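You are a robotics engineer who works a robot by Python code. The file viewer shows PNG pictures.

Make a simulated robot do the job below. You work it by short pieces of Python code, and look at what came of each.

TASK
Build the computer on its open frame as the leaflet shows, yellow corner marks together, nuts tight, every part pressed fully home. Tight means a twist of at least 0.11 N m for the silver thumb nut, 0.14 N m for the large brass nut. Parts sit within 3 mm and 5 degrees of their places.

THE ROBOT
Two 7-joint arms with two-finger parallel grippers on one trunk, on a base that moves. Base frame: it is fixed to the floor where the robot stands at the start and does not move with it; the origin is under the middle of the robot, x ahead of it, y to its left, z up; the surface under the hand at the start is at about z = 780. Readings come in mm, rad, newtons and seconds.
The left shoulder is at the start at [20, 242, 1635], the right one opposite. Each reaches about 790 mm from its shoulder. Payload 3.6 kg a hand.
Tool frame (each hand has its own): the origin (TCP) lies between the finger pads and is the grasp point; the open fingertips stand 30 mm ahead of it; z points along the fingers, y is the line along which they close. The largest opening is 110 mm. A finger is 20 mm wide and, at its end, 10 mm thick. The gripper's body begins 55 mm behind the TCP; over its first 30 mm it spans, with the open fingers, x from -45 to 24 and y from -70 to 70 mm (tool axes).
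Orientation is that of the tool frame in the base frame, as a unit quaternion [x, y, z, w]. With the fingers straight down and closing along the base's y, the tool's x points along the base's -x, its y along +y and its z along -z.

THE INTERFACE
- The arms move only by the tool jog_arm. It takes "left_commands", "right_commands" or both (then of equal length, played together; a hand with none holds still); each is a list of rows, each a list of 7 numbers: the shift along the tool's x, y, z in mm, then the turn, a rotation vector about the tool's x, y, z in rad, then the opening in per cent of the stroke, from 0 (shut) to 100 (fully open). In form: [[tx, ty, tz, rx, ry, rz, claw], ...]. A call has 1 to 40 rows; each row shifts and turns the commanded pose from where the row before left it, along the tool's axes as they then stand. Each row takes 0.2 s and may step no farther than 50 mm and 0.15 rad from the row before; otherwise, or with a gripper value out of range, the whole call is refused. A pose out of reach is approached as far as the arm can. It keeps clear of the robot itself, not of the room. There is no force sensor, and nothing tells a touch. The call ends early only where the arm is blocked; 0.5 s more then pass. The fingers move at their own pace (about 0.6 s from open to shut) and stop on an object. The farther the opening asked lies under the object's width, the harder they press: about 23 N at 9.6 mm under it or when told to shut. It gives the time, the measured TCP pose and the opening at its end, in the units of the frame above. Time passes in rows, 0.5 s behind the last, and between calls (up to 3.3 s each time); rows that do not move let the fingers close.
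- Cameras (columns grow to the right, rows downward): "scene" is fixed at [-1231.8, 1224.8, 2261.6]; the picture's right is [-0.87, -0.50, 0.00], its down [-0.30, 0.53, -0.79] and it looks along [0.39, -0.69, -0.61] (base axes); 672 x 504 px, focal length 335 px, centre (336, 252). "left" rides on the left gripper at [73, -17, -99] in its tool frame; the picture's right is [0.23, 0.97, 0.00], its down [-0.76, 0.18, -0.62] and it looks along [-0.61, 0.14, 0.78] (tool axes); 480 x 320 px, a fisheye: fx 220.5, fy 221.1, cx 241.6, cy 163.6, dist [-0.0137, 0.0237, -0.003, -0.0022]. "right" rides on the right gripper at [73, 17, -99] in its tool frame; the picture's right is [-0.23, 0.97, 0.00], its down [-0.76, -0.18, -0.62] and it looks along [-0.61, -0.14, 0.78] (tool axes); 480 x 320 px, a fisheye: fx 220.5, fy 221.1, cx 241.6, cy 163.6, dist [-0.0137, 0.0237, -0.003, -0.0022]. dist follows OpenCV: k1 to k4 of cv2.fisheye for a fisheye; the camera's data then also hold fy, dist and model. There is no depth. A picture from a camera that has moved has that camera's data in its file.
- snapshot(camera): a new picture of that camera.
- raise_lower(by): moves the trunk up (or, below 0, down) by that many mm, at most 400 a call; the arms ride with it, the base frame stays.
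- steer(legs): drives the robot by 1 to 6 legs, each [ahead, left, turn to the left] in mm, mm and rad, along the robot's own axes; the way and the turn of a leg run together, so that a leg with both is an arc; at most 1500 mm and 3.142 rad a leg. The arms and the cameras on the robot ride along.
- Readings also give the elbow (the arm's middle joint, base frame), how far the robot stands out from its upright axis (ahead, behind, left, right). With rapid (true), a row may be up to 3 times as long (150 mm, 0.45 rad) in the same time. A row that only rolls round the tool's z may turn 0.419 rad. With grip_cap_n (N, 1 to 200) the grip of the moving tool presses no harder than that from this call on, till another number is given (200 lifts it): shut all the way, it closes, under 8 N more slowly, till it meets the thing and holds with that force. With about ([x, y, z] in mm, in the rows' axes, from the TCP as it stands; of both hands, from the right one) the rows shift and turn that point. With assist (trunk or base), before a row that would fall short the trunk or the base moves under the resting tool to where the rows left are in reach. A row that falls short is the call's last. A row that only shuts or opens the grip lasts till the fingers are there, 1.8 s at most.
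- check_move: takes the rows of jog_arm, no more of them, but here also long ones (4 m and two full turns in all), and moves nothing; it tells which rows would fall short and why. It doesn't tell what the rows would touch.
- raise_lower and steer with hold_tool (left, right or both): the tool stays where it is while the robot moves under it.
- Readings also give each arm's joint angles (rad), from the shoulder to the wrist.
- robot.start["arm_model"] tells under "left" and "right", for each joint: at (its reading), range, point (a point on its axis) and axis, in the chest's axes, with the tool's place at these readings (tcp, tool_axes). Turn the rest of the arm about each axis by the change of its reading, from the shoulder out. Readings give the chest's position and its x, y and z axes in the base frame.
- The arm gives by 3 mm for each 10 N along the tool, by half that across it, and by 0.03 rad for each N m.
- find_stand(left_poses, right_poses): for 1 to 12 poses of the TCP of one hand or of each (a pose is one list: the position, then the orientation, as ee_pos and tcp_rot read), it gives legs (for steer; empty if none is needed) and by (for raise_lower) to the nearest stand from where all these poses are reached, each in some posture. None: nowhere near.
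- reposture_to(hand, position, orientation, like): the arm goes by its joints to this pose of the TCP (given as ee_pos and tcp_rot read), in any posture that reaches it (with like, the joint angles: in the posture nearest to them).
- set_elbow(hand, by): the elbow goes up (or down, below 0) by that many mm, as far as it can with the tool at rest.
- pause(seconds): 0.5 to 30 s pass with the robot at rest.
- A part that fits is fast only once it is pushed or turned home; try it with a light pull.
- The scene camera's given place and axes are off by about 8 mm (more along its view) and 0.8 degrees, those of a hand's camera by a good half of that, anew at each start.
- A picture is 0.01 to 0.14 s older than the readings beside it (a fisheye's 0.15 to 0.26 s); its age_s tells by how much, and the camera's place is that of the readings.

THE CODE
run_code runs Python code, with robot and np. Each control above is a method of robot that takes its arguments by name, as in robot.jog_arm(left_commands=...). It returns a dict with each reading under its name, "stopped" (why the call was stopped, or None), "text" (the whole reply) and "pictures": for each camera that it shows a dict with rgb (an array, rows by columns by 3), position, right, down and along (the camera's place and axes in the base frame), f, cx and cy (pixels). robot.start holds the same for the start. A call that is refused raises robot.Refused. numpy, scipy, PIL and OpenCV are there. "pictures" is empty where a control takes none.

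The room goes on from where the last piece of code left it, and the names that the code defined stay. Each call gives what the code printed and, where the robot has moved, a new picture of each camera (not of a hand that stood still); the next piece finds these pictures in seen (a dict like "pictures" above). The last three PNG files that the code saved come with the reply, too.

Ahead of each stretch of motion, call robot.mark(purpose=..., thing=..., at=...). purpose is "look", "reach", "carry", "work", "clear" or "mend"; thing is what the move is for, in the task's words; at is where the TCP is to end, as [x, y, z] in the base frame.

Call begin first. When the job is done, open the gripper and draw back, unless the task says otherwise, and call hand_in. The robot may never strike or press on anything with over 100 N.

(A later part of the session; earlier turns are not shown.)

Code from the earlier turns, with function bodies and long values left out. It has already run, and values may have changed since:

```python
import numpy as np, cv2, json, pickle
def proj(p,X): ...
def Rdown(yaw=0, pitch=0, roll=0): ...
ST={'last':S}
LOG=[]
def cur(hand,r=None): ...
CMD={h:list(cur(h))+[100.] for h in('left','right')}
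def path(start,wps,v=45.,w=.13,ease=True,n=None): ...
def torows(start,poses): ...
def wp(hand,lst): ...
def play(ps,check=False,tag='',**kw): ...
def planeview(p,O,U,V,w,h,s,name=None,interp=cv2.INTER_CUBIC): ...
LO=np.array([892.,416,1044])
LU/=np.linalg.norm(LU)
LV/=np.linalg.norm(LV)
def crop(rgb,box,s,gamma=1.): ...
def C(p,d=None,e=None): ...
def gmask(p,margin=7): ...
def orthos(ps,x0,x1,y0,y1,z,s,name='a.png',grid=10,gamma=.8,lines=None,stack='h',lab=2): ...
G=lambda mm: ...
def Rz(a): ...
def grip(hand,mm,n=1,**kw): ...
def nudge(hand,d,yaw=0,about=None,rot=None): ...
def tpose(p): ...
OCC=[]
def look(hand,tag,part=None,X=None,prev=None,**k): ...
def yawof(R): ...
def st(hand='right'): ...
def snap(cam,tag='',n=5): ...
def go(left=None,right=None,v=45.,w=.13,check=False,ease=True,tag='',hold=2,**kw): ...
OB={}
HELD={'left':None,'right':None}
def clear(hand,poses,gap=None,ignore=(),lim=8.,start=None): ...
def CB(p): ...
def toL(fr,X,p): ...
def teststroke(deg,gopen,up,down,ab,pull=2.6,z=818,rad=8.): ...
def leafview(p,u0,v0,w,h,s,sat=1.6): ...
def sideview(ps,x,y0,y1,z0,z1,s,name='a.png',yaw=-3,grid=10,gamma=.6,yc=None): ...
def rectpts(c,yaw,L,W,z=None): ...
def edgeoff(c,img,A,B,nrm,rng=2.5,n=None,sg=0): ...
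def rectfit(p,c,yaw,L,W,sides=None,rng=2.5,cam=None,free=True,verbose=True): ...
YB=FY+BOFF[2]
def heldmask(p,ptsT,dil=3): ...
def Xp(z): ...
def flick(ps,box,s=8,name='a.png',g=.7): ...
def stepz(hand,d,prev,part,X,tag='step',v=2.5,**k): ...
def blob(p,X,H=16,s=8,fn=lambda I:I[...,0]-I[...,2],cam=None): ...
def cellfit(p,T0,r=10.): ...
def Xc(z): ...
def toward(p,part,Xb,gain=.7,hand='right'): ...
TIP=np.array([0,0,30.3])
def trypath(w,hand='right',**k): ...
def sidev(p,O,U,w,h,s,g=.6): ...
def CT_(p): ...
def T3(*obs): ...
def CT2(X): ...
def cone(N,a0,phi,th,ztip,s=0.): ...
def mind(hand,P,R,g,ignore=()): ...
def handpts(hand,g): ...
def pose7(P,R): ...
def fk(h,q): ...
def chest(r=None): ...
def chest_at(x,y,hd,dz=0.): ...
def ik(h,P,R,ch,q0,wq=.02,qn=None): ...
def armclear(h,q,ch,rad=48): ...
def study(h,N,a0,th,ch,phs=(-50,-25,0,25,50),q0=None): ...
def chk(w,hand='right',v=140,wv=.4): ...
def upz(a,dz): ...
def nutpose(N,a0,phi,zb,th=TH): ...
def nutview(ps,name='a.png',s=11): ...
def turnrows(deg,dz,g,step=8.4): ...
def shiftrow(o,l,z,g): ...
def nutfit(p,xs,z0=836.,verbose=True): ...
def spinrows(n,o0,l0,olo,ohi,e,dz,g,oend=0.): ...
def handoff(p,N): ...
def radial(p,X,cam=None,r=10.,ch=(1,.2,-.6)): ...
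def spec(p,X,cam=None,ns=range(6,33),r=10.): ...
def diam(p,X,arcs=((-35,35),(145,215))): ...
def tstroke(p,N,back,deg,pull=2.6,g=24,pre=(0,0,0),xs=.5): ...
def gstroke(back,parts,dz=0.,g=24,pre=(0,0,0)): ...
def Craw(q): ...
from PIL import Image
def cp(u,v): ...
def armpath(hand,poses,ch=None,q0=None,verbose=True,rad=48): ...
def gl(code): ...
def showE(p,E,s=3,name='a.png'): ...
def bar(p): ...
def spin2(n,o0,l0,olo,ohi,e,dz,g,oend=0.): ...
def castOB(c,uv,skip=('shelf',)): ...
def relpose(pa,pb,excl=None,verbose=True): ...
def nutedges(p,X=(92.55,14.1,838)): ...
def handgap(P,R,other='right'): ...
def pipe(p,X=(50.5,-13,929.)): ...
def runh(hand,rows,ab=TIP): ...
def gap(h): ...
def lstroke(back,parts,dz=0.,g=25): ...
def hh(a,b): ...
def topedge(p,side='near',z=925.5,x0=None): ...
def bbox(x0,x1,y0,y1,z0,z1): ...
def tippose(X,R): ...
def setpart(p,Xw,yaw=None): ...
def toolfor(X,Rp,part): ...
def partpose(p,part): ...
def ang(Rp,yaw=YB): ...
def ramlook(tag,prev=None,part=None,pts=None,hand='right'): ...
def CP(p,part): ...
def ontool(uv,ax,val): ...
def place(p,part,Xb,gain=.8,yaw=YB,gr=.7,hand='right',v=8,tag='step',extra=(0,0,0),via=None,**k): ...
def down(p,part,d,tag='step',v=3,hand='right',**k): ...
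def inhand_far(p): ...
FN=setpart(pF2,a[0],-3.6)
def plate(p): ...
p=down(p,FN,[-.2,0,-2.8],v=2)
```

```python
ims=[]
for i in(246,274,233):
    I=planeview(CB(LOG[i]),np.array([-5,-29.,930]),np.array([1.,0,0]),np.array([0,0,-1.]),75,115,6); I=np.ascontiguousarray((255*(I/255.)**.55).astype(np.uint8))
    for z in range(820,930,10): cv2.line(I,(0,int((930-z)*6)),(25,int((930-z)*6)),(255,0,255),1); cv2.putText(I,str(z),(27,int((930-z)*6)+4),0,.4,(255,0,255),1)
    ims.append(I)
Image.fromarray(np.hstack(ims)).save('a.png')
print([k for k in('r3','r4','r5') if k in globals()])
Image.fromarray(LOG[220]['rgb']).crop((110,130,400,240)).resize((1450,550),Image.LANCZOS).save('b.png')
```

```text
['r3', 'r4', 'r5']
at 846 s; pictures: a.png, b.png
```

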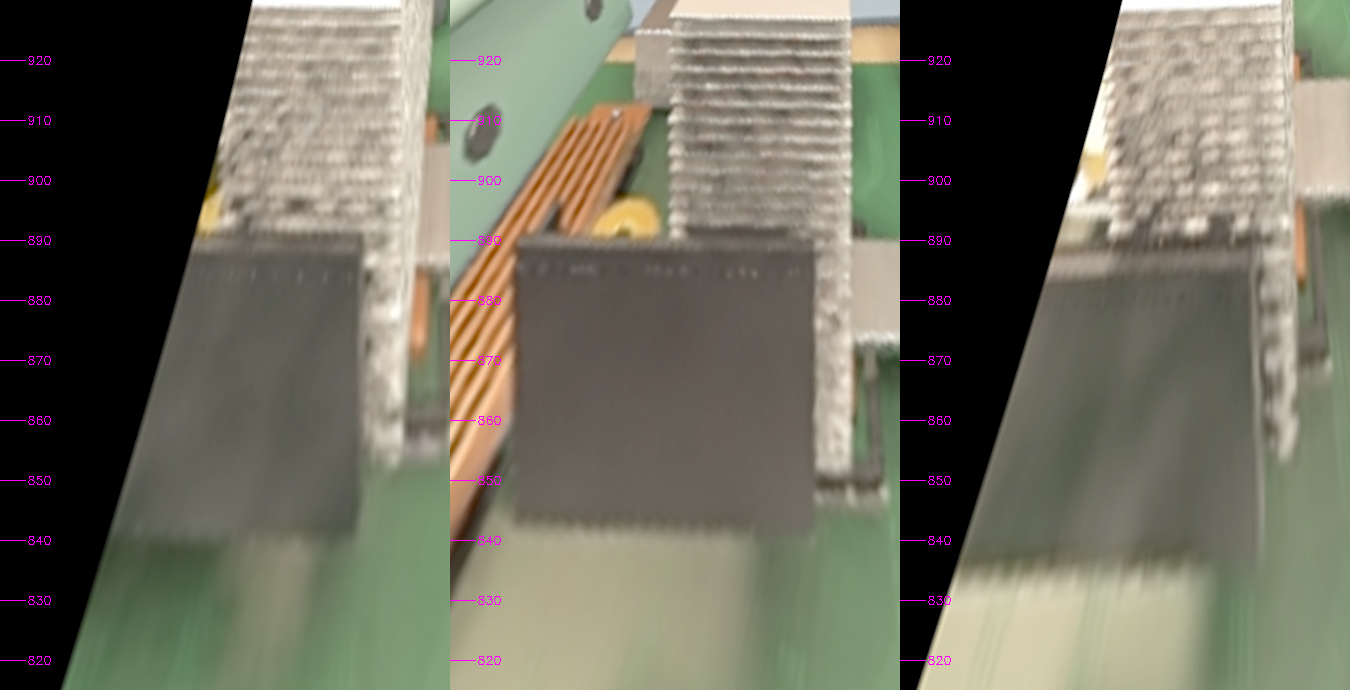

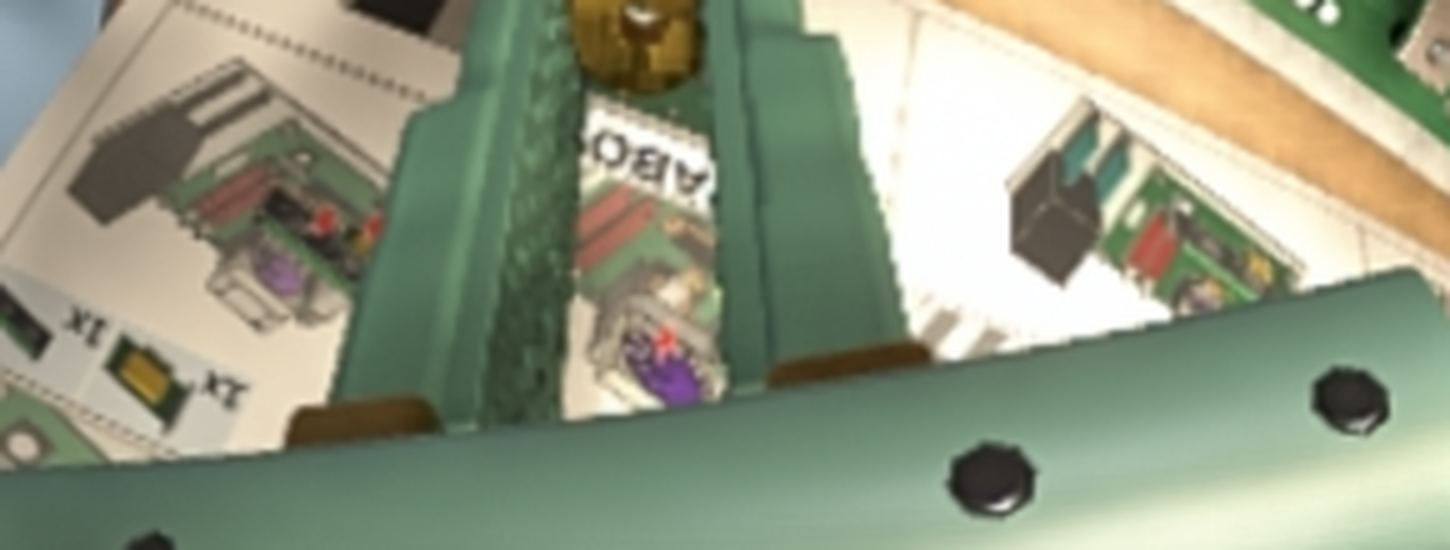

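```python
p=down(p,FN,[.4,0,10.6],v=4); plate(p)
OB['fanS']=bbox(9.5,30,-25.6,54.8,845,925.5); OCC.append(('B',[8,31,-27,56,845,926,285]))
print([(i,LOG[i]['tag'],C(LOG[i])['position'].round().tolist()) for i in list(range(147,154))+[276]])
ids=[255,257,268,276,215,148,150,152]
out=[]
for i in ids:
    q_=LOG[i]; u,v=np.round(proj(C(q_),np.array([633,-158,815.]))).astype(int); A=np.pad(q_['rgb'],((80,80),(80,80),(0,0)))
    try: I=crop(A,(u+80-45,v+80-45,u+80+45,v+80+45),4,.7); assert I.shape[:2]==(360,360)
    except Exception: I=np.zeros((360,360,3),np.uint8)
    cv2.putText(I,f'{i} {u-45},{v-45}',(3,12),0,.45,(255,0,255),1); out.append(I)
Image.fromarray(np.vstack([np.hstack(out[:4]),np.hstack(out[4:])])).save('a.png')
```

```text
287 part [ 19.92  14.45 927.52] ang [ 0.21 -0.08 -0.66] cmd-true [ 0.4  2.  -4. ] gap 78.8
   plate off [ 0.17 -0.47] yaw -0.71 fan top [19.74 14.92] bottom [19.85 15.21] z 847.5
[(147, 'cpu hover', [489.0, -162.0, 954.0]), (148, 'cpu low', [490.0, -160.0, 934.0]), (149, 'cpu low2', [489.0, -161.0, 929.0]), (150, 'cpu grip', [489.0, -161.0, 929.0]), (151, 'cpu low3', [489.0, -160.0, 925.0]), (152, 'cpu grip', [489.0, -161.0, 926.0]), (153, 'cpu lift', [490.0, -160.0, 960.0]), (276, 'fan low', [757.0, -135.0, 998.0])]
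at 847 s; pictures: scene, a.png
```

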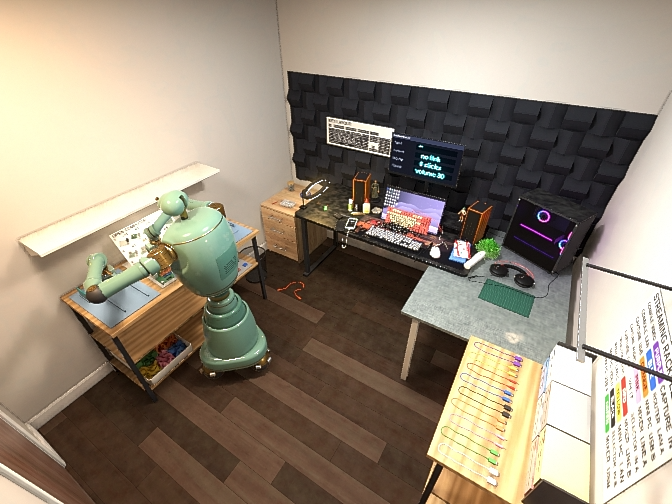

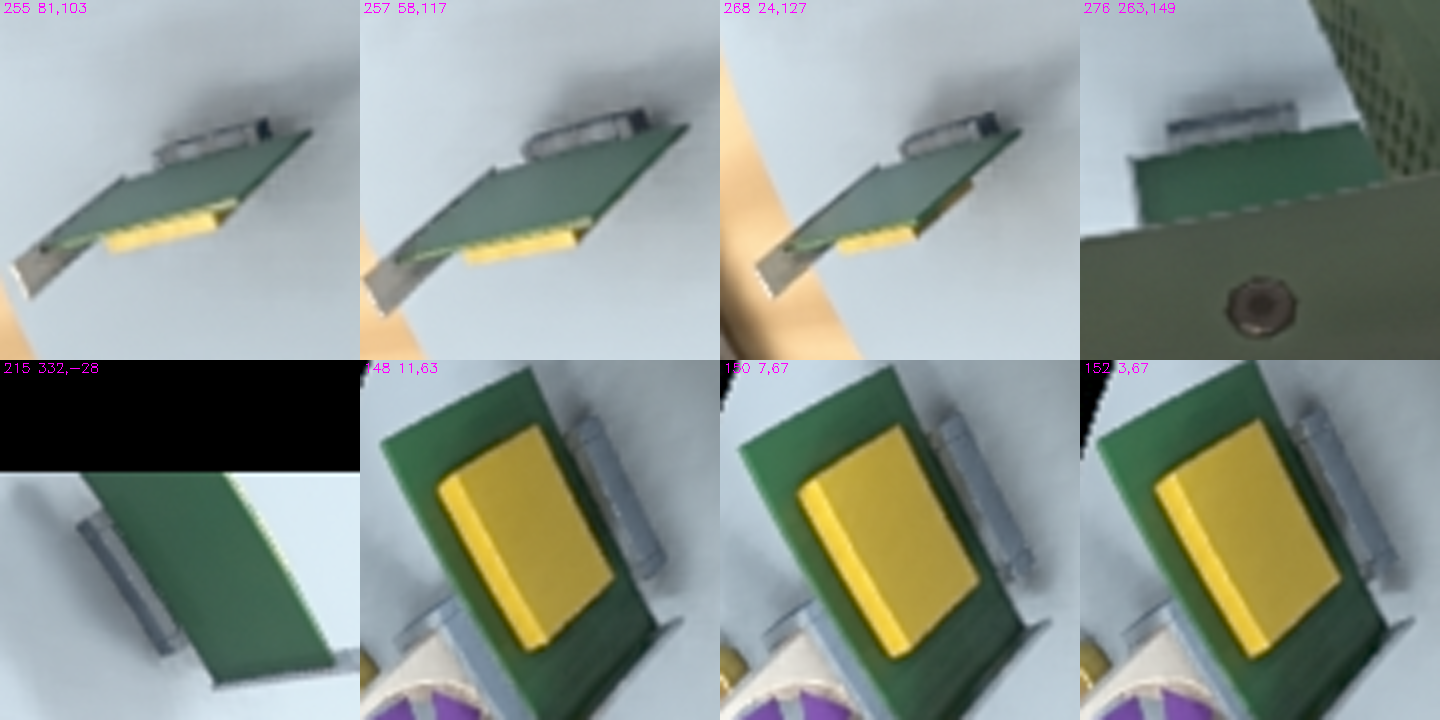

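```python
p=down(p,FN,[0,0,-2.0],v=2); print(ST['last']['chest axes'][0][2])
p=down(p,FN,[0,0,-2.0],v=2); print(ST['last']['chest axes'][0][2])
```

```text
288 part [ 20.01  15.05 926.5 ] ang [ 0.08 -0.13 -0.69] cmd-true [ 0.2  1.4 -5. ] gap 78.8
-0.1522
289 part [ 19.86  15.16 925.37] ang [ 0.25 -0.27 -0.61] cmd-true [ 0.4  1.3 -5.8] gap 78.8
-0.152
at 849 s; pictures: scene
```

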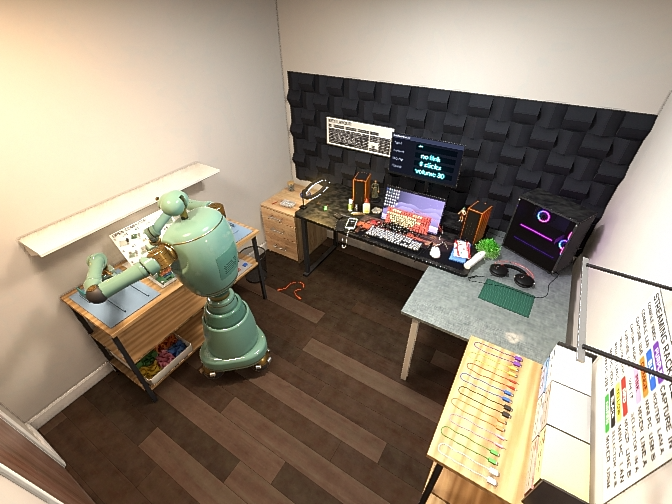

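```python
robot.mark(purpose='work',thing='fan',at=[float(a) for a in cur('right')[0]])
go(right=[nudge('right',[0,0,18])],v=7,ease=False,hold=0)
p=down(p,FN,[0,0,-9],v=4); print(ST['last']['chest axes'][0][2])
for k in range(4): p=down(p,FN,[0,0,-2.2],v=2.5); print(ST['last']['chest axes'][0][2])
```

```text
290 part [ 20.08  14.44 933.14] ang [ 0.24 -0.06 -0.72] cmd-true [ 0.2  2.  -4.7] gap 78.8
-0.152
291 part [ 20.18  14.63 931.03] ang [ 0.09  0.1  -0.8 ] cmd-true [ 0.   1.8 -4.8] gap 78.8
-0.1518
292 part [ 20.    14.47 928.87] ang [ 0.22 -0.04 -0.72] cmd-true [ 0.3  2.  -4.8] gap 78.8
-0.1521
293 part [ 20.04  15.13 926.61] ang [ 0.07 -0.02 -0.77] cmd-true [ 0.1  1.3 -4.7] gap 78.8
-0.1522
294 part [ 19.91  14.54 925.41] ang [ 0.28 -0.16 -0.65] cmd-true [ 0.4  1.9 -5.7] gap 78.8
-0.1519
at 854 s; pictures: scene
```

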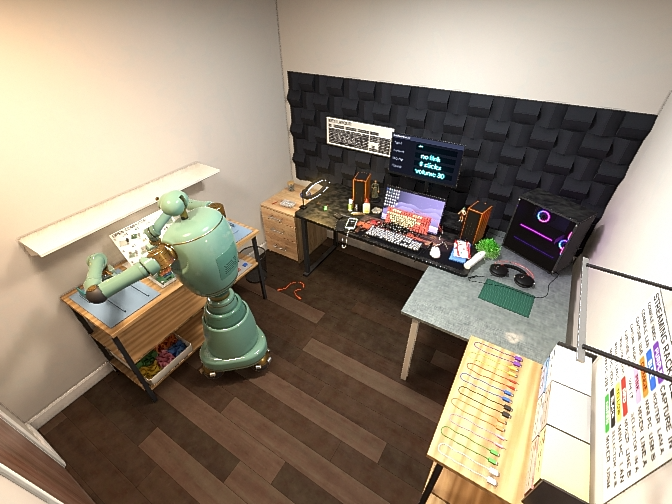

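```python
go(right=[nudge('right',[-.4,0,-8.5])],v=3,ease=False,hold=1); print(cur('right')[0],ST['last']['chest axes'][0][2])
p=down(p,FN,[.4,0,11.2],v=3); print(ST['last']['chest axes'][0][2])
```

```text
[586.6 308.  944.2] -0.1504
295 part [ 19.95  15.14 926.64] ang [ 0.23 -0.1  -0.83] cmd-true [ 0.3  1.3 -4.2] gap 78.9
-0.1522
at 856 s; pictures: scene
```

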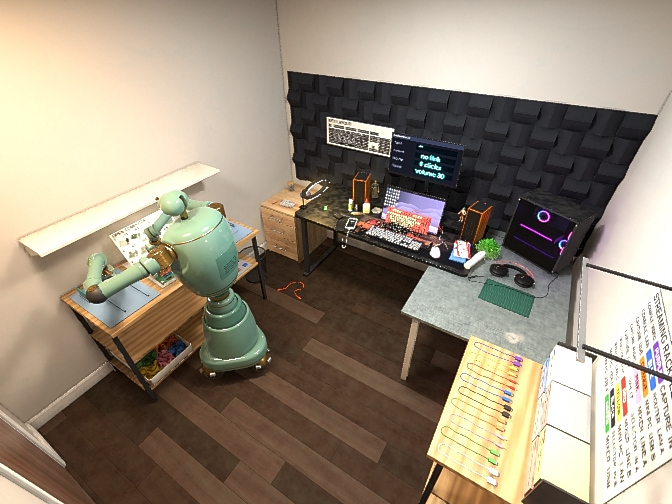

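```python
print(LO,LU,LV)
for nm_ in('r3','r4','r5'):
    q_=globals()[nm_]; print(nm_,type(q_), list(q_.keys())[:12] if isinstance(q_,dict) else '')
# which stored pictures see each part of the leaflet best
def best(u,v,n=3):
    X=LO+u*LU+v*LV; out=[]
    for q_ in LOG:
        c=C(q_); uv=proj(c,X)
        if not(15<uv[0]<465 and 15<uv[1]<305) or np.hypot(uv[0]-241,uv[1]-163)>235: continue
        if gmask(q_,8)[int(uv[1]),int(uv[0])]: continue
        a=proj(c,X+LU)-uv; b=proj(c,X+LV)-uv; s=np.linalg.svd(np.c_[a,b])[1]
        if (c['position']-X)@np.cross(LV,LU)*np.sign(np.cross(LV,LU)[2])<0: continue
        out.append((round(s[1]*(1 if q_['cam']=='right' else .7),2),q_['id']))
    return sorted(out)[::-1][:n]
Ls=np.array([[(u,v) for u in(55,165,275,385)] for v in(80,170,260)])
for row in Ls: print([best(*a) for a in row])
```

```text
[ 892.  416. 1044.] [-0.035 -0.999  0.   ] [-0.508  0.018 -0.861]
r3 <class 'dict'> ['position', 'right', 'down', 'along', 'f', 'cx', 'cy', 'fy', 'dist', 'model', 'age_s', 'rgb']
r4 <class 'dict'> ['position', 'right', 'down', 'along', 'f', 'cx', 'cy', 'fy', 'dist', 'model', 'age_s', 'rgb']
r5 <class 'dict'> ['position', 'right', 'down', 'along', 'f', 'cx', 'cy', 'fy', 'dist', 'model', 'age_s', 'rgb']
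[[(np.float64(0.2), 0)], [(np.float64(0.8), 6), (np.float64(0.7), 27), (np.float64(0.7), 26)], [(np.float64(0.78), 6), (np.float64(0.77), 190), (np.float64(0.77), 187)], [(np.float64(1.04), 7)]]
[[(np.float64(1.44), 95), (np.float64(1.42), 96), (np.float64(1.42), 93)], [(np.float64(0.89), 6), (np.float64(0.76), 14), (np.float64(0.68), 7)], [(np.float64(1.14), 86), (np.float64(1.06), 7), (np.float64(0.88), 6)], [(np.float64(1.04), 7), (np.float64(0.89), 220), (np.float64(0.89), 218)]]
[[(np.float64(1.09), 251), (np.float64(1.09), 232), (np.float64(1.09), 231)], [(np.float64(1.5), 88), (np.float64(1.3), 90), (np.float64(1.12), 11)], [(np.float64(0.92), 11), (np.float64(0.92), 10), (np.float64(0.89), 89)], [(np.float64(0.78), 190), (np.float64(0.78), 187), (np.float64(0.78), 183)]]
at 856 s; pictures: none, as the robot has not moved
```

```python
Image.fromarray(leafview(LOG[6],0,0,444,312,3.3)).save('a.png')
Image.fromarray(leafview(LOG[7],0,0,444,312,3.3)).save('b.png')
Image.fromarray(leafview(LOG[190],0,0,444,312,3.3)).save('c.png')
```

```text
at 856 s; pictures: a.png, b.png, c.png
```

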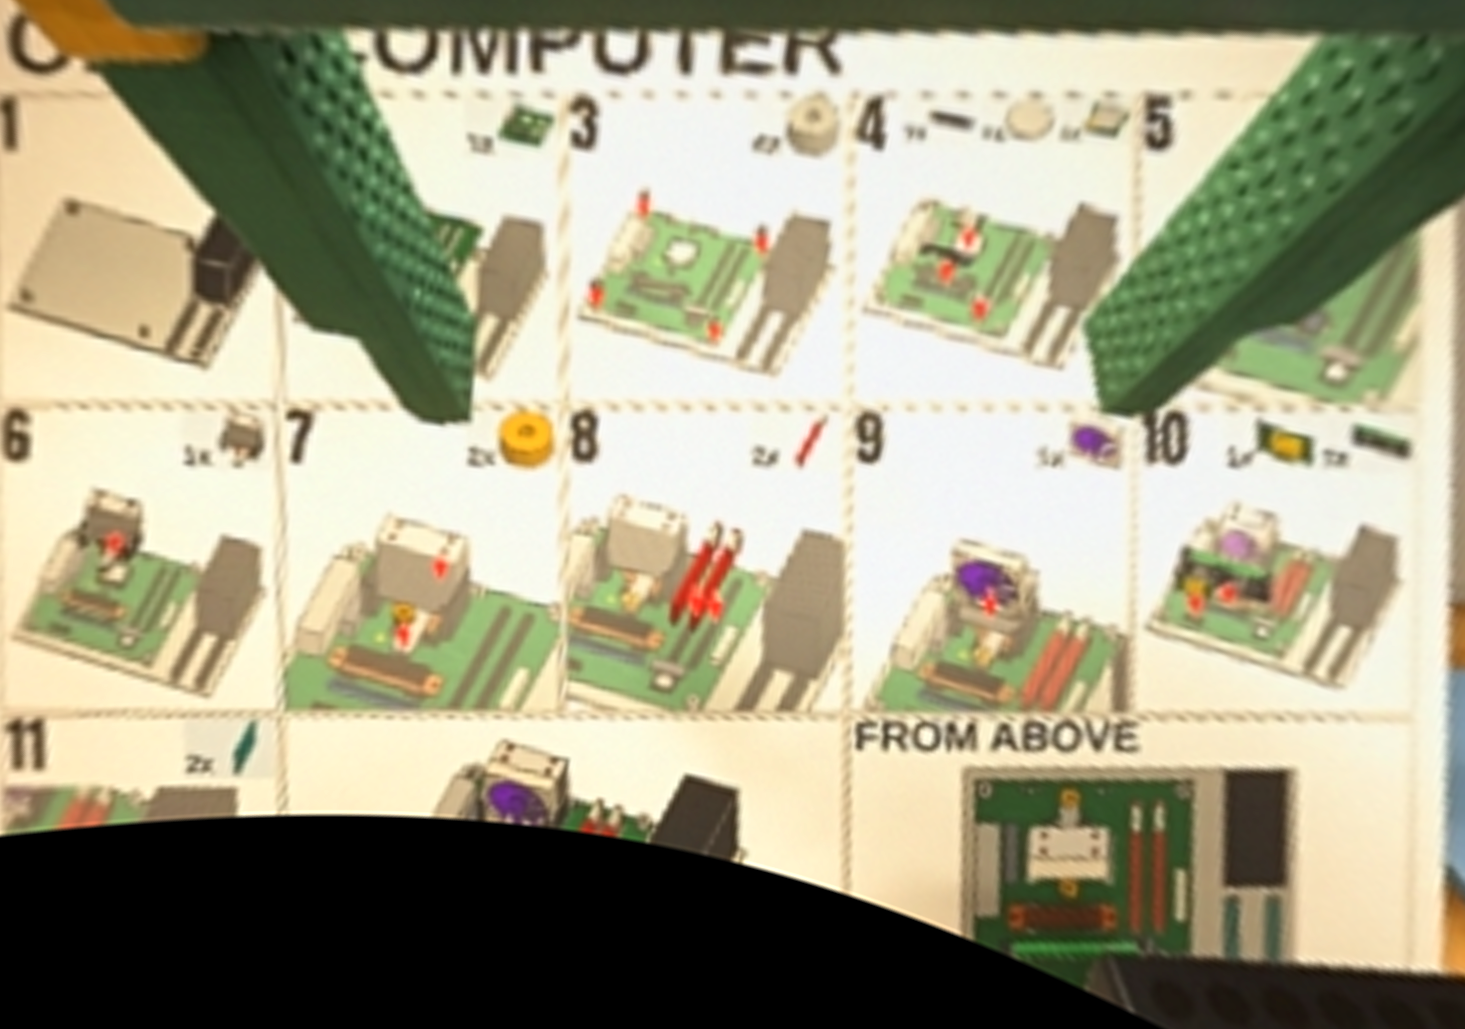

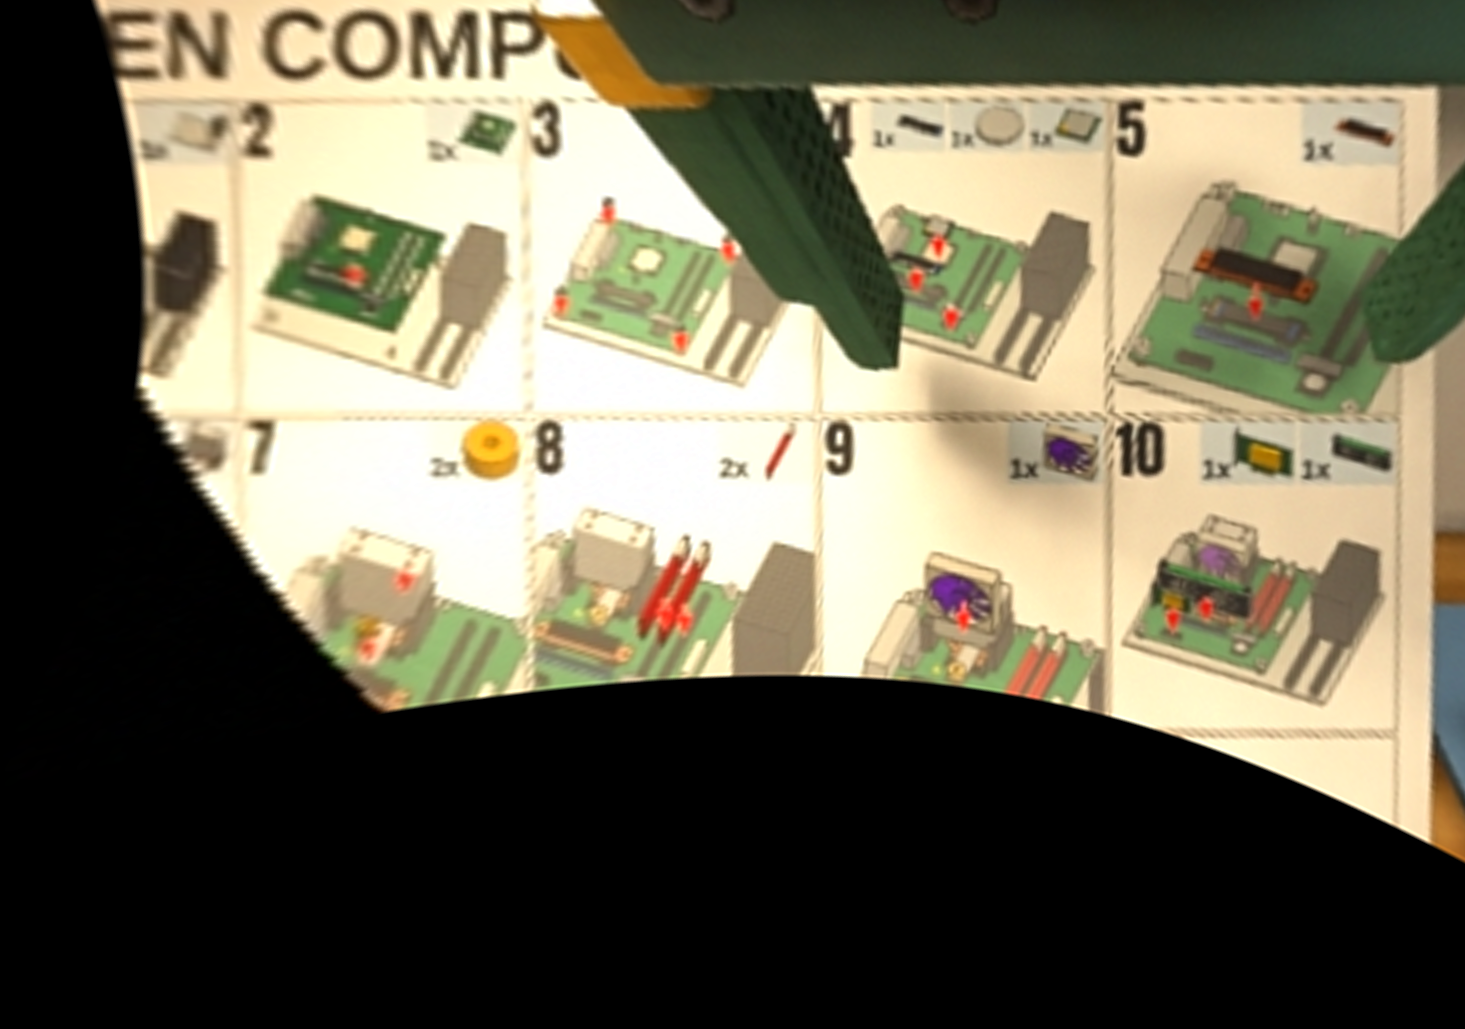

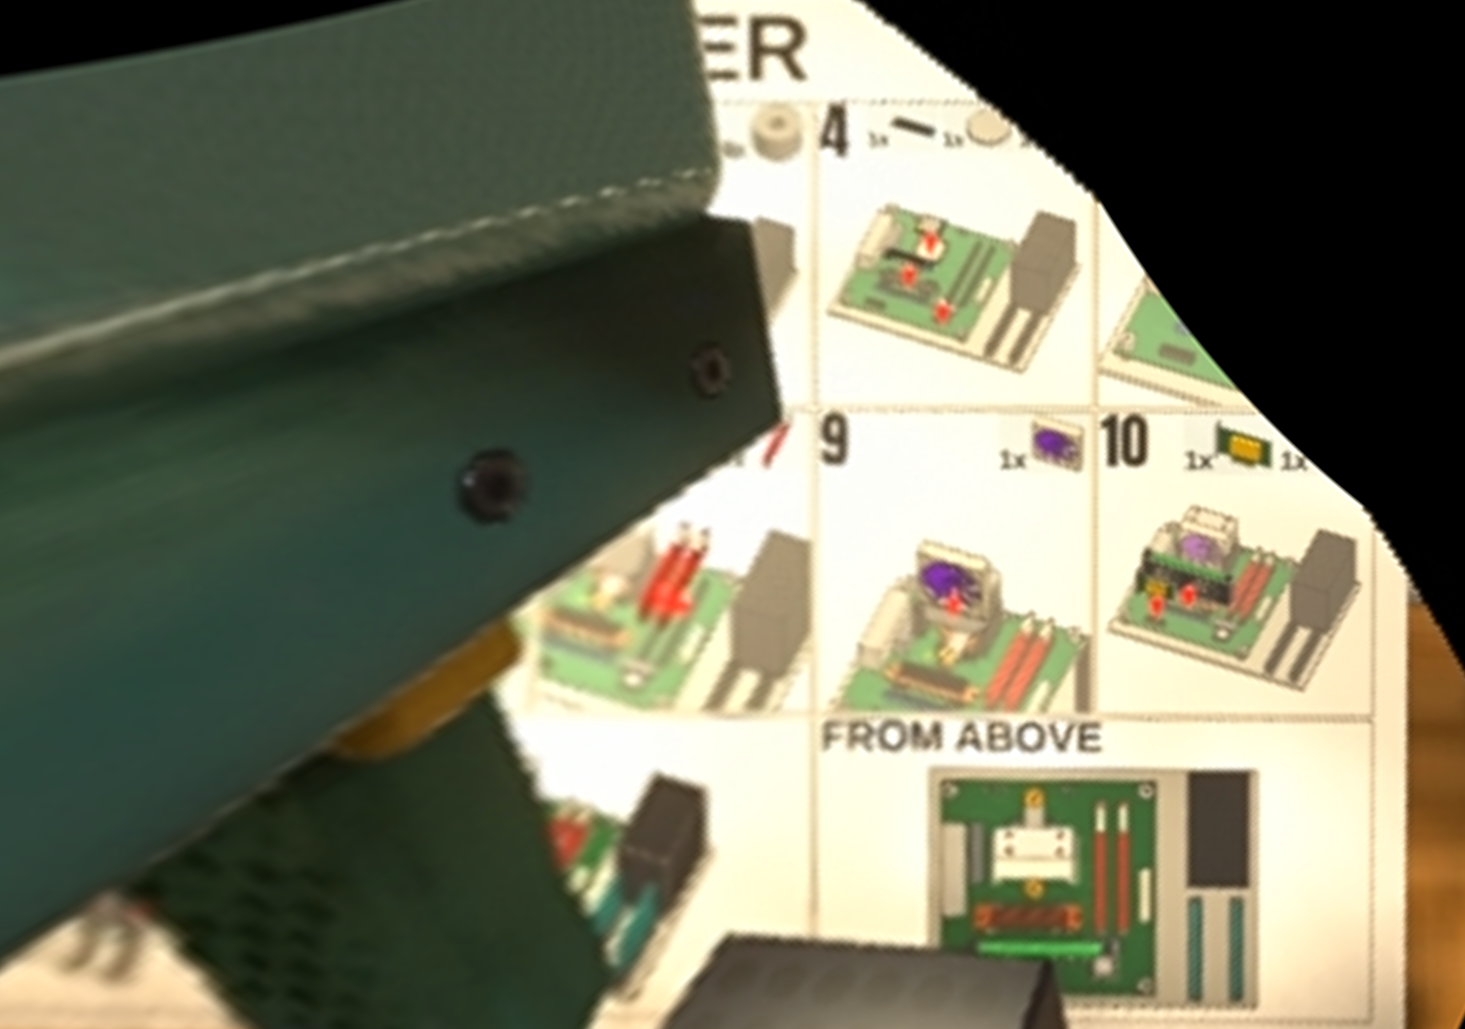

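```python
go(right=[nudge('right',[0,0,50])],v=12,hold=0)
p=down(p,FN,[0,0,-1.5],v=4); plate(p)
```

```text
296 part [ 20.39  14.59 975.45] ang [ 0.14 -0.18 -0.75] cmd-true [-0.1  1.8 -4.5] gap 78.9
   plate off [ 0.34 -0.03] yaw -0.64 fan top [20.05 14.62] bottom [20.31 14.81] z 895.4
at 858 s; pictures: scene, right
```

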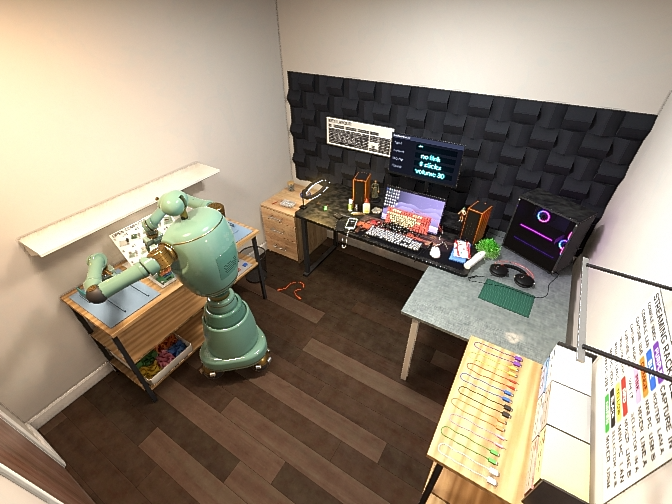

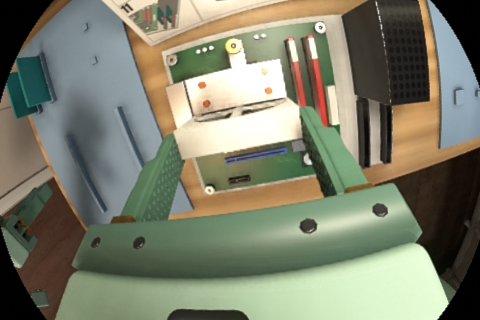

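```python
go(right=[nudge('right',Rz(YB)@np.array([-.5,0,-1.5]))],ease=False,hold=0)
p=down(p,FN,[0,0,-14],v=3.5)
if (CMD['right'][0]-tpose(p)[0])[2]>-6:
    p=down(p,FN,[0,0,931-partpose(p,FN)[0][2]],v=6)
    for d_ in(2.5,1.8,1.8):
        if (CMD['right'][0]-tpose(p)[0])[2]>-9: p=down(p,FN,[0,0,-d_],v=2.5)
```

```text
297 part [ 19.46  14.75 959.67] ang [ 0.19 -0.15 -0.75] cmd-true [ 0.3  1.6 -4.3] gap 78.9
298 part [ 20.11  14.69 931.46] ang [ 0.19 -0.13 -0.77] cmd-true [-0.3  1.8 -4.7] gap 78.9
299 part [ 19.94  15.04 928.94] ang [ 0.17 -0.14 -0.8 ] cmd-true [-0.2  1.4 -4.7] gap 78.9
300 part [ 20.02  14.9  926.79] ang [ 0.25 -0.14 -0.81] cmd-true [-0.3  1.6 -4.4] gap 78.9
301 part [ 20.01  14.91 925.97] ang [ 0.2  -0.18 -0.75] cmd-true [-0.2  1.5 -5.3] gap 78.9
at 864 s; pictures: scene, right
```

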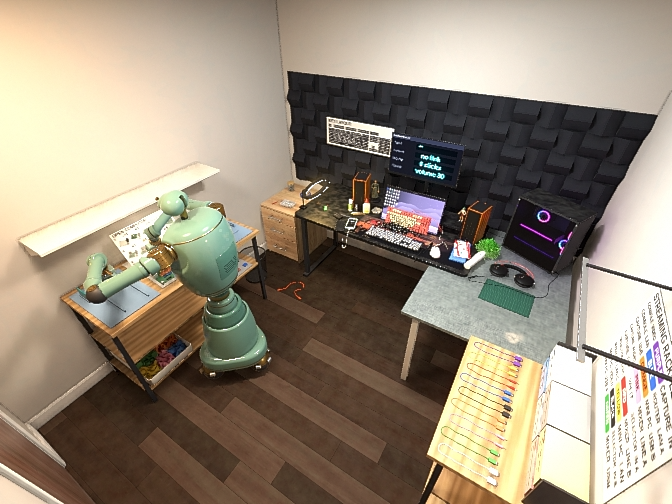

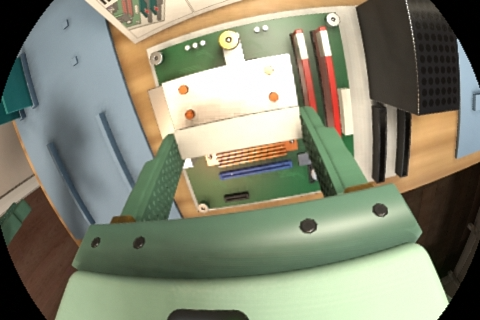

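```python
p=down(p,FN,[-.3,0,-7.5],v=2.5)
p=down(p,FN,[.3,0,6.4],v=3.5)
```

```text
302 part [ 19.23  14.73 925.03] ang [ 0.45 -0.74 -0.72] cmd-true [  0.4   1.7 -11.8] gap 78.9
303 part [ 19.69  14.99 925.09] ang [ 0.34 -0.39 -0.73] cmd-true [ 0.1  1.5 -5.5] gap 78.9
at 866 s; pictures: scene
```

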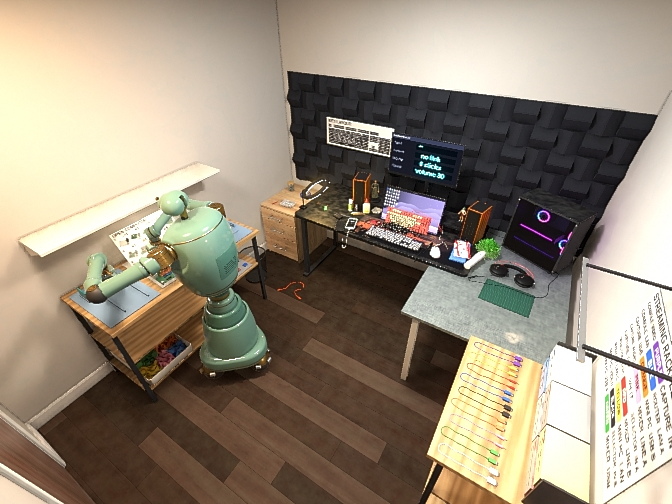

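```python
def vview(p,O,yaw,w,z0,z1,s,g=.7,cam=None):
    """vertical plane through O across yaw (normal along yaw), seen from -x: right = -y"""
    U=-Rz(yaw)[:,1]; O=np.array([O[0],O[1],z1])-U*w/2
    I=planeview(cam or C(p),O,U,np.array([0,0,-1.]),w,z1-z0,s); I=np.ascontiguousarray((255*(I/255.)**g).astype(np.uint8))
    for z in np.arange(np.ceil(z0/10)*10,z1,10):
        r=int((z1-z)*s); cv2.putText(I,'%d'%z,(2,r+4),0,.38,(255,0,255),1)
        for t in np.arange(-np.floor(w/20)*10,w/2,10): cv2.drawMarker(I,(int((w/2-t)*s),r),(255,0,255),cv2.MARKER_CROSS,4,1)
    for t in np.arange(-np.floor(w/20)*10,w/2,10): cv2.putText(I,'%d'%t,(int((w/2-t)*s)-8,11),0,.38,(255,0,255),1)
    cv2.putText(I,str(p['id']),(I.shape[1]-32,I.shape[0]-5),0,.45,(255,0,0),1); return I
ims=[vview(LOG[i],(635,-158),-3.5,110,782,852,6) for i in(147,153,215,276,255,257)]
Image.fromarray(np.vstack([np.hstack(ims[i:i+2]) for i in(0,2,4)])).save('a.png')
```

```text
at 866 s; pictures: a.png
```

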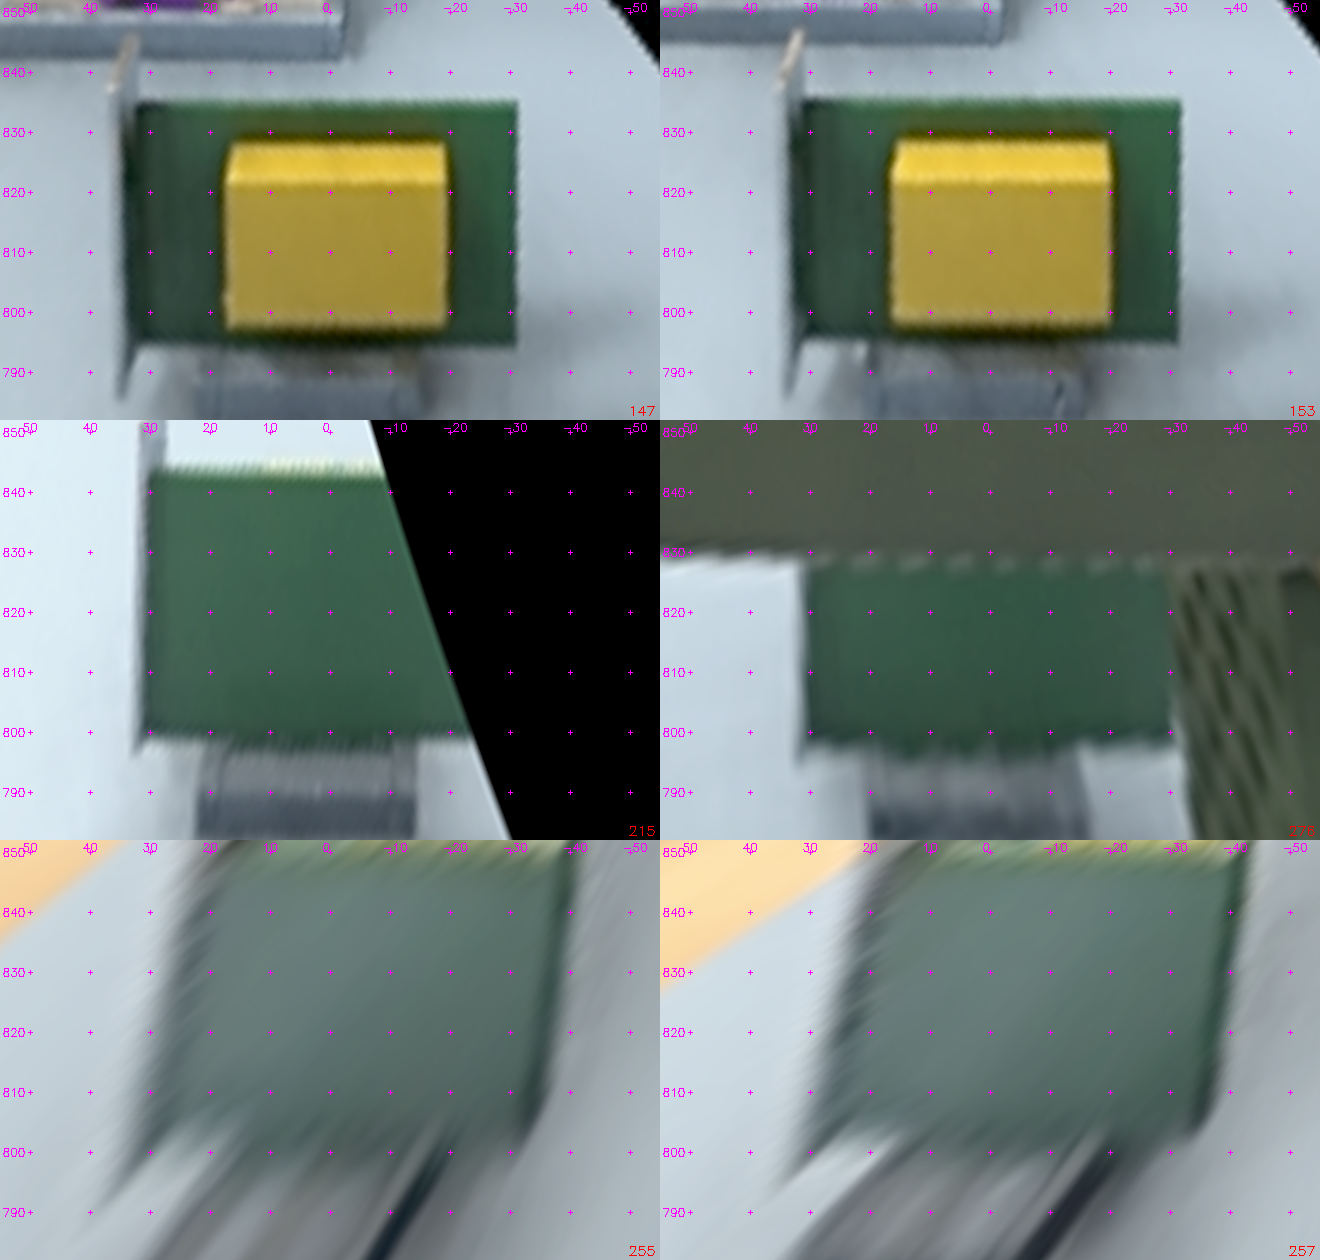

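```python
HELD['right']=None; OB['card']=dict(c=np.array([629.5,-158,813.]),h=np.array([5.5,31,25.5]),R=Rz(-3.5))
Pc,Rc0,_=CMD['right']
Rg=Rdown(86.5,0); Pg=tippose([630.5,-155.3,818],Rg)+[-2,1.5,-2]
w=[(Pc+[-3,0,30],Rc0,G(90)),(np.array([585,190,975.]),Rdown(155,-10),G(70)),(np.array([610,20,955.]),Rdown(120,-4),G(45)),(Pg+[0,10,60],Rg,G(25)),(Pg+[0,0,25],Rg,G(25)),(Pg,Rg,G(25))]
sv=CMD['right'][2]; CMD['right'][2]=G(90); pp=path(CMD['right'],wp('right',w),40,.14); CMD['right'][2]=sv
pp=[(Pc+[0,0,8],Rc0,G(90))]+pp[:-1]+[(Pg+[0,0,6],Rg,G(25))]+[pp[-1]]*3
armpath('right',pp,verbose=False); c_=clear('right',pp,lim=20); t_=robot.check_move(right_commands=torows(CMD['right'],pp))['text']; print(t_)
if c_>2 and 'every row' in t_:
    robot.mark(purpose='clear',thing='fan',at=[float(a) for a in Pc+[-3,0,30]]); grip('right',90,2)
    pf=look('right','fan done',prev=p); rectfit(pf,[19.8,14.6,925.3],-.7,20,80,sides={'-x':[(-30,30)],'+y':[(-8,8)],'-y':[(-8,8)]},cam=CB(pf))
    robot.mark(purpose='reach',thing='small card',at=[float(a) for a in Pg]); play({'right':pp}); st()
    pC=snap('right','card low'); P,R=tpose(pC); print((P+R@TIP).round(2),yawof(R))
    Image.fromarray(pC['rgb']).resize((1440,960),Image.LANCZOS).save('a.png')
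    orthos([pC],610,650,-200,-115,838.5,10,'b.png',5);
```

```text
arm min (2, 25, 'shelf')
right clearance <20: {('finger', 'fins'): (5.1, 0), ('finger', 'pipes'): (12.3, 3), ('finger', 'railL'): (19.0, 0), ('finger', 'railR'): (18.6, 0), ('finger', 'fanS'): (4.0, 0), ('finger', 'card'): (6.7, 17)} of 21 rows
every row is in reach
loc 304 n 283 med 0.17 e [0.42 0.11 0.81] [-0.03 -0.09 -0.08] sd [0.24 0.28 0.18]
rect 304 [ 17.71  15.47 925.3 ] yaw 0.99 L 20.00 W 81.45 med 0.24 n 36
right [ 629.3 -156.   848.8] yaw 86.8 c-m [-0.8  2.2 -2.5] [-0.16  0.   -0.26] gap 25.2 q7 -0.555 bow -0.1502 None
[ 629.72 -155.45  819.03] 86.70790047383103
at 871 s; pictures: scene, right, a.png, b.png
```

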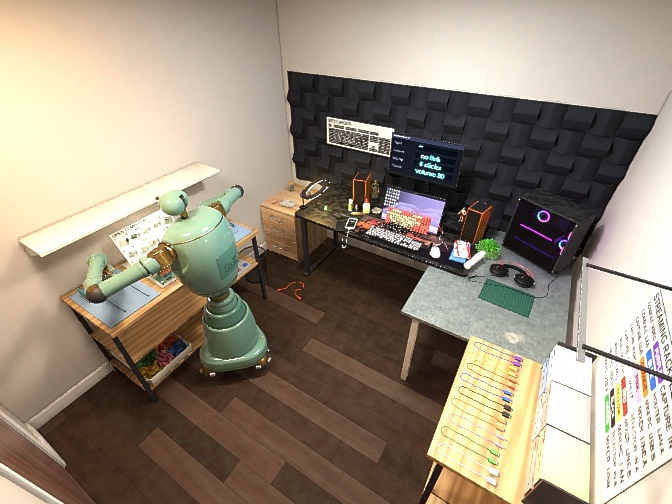

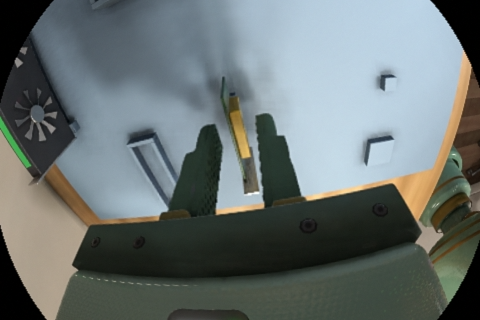

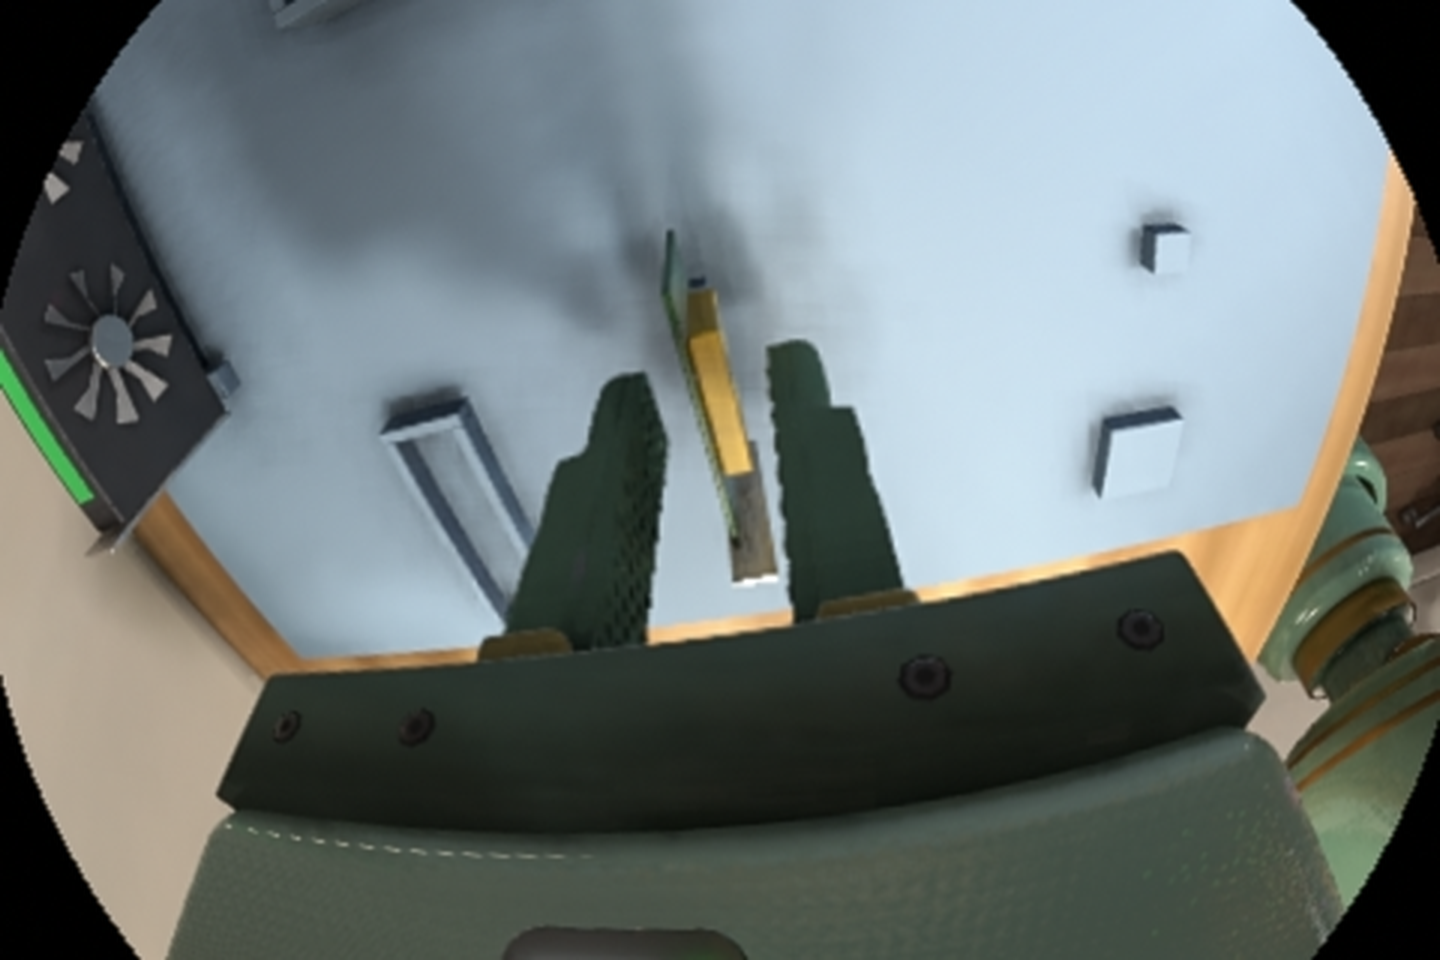

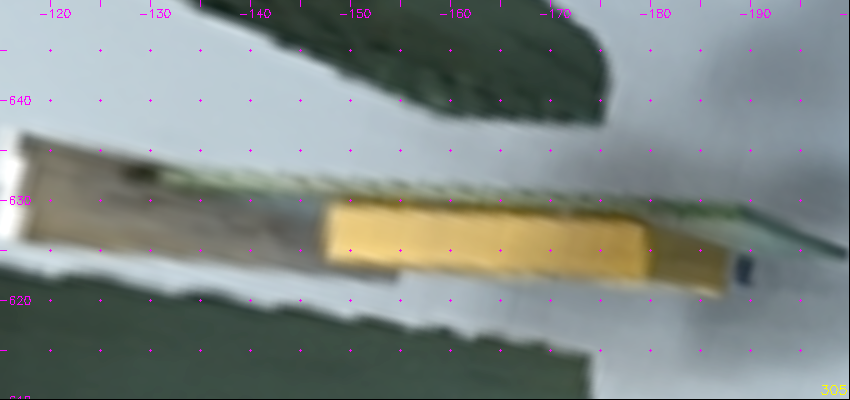

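```python
Pn_,Rn_=nudge('right',[.4,0,0],-.2)
play({'right':[(Pn_,Rn_,G(20)),(Pn_,Rn_,G(15)),(Pn_,Rn_,G(11)),(Pn_,Rn_,G(7)),(Pn_,Rn_,0),(Pn_,Rn_,0),(Pn_,Rn_,0)]}); st()
pC2=snap('right','card grip'); P,R=tpose(pC2); print((P+R@TIP).round(2),yawof(R))
I1=orthos([CB(LOG[304])],0,70,-40,70,925.3,6,None,10,gamma=1.6); I2=crop(pC2['rgb'],(195,65,285,205),3,.8)
Image.fromarray(np.hstack([I1,I2])).save('a.png')
orthos([pC2],610,650,-205,-115,838.5,12,'b.png',5);
```

```text
right [ 631.8 -156.   850.2] yaw 86.8 c-m [-2.9  2.2 -3.9] [-0.25 -0.07 -0.46] gap 6.7 q7 -0.552 bow -0.1502 None
[ 630.99 -155.75  819.15] 86.75189753930478
at 873 s; pictures: scene, right, a.png, b.png
```

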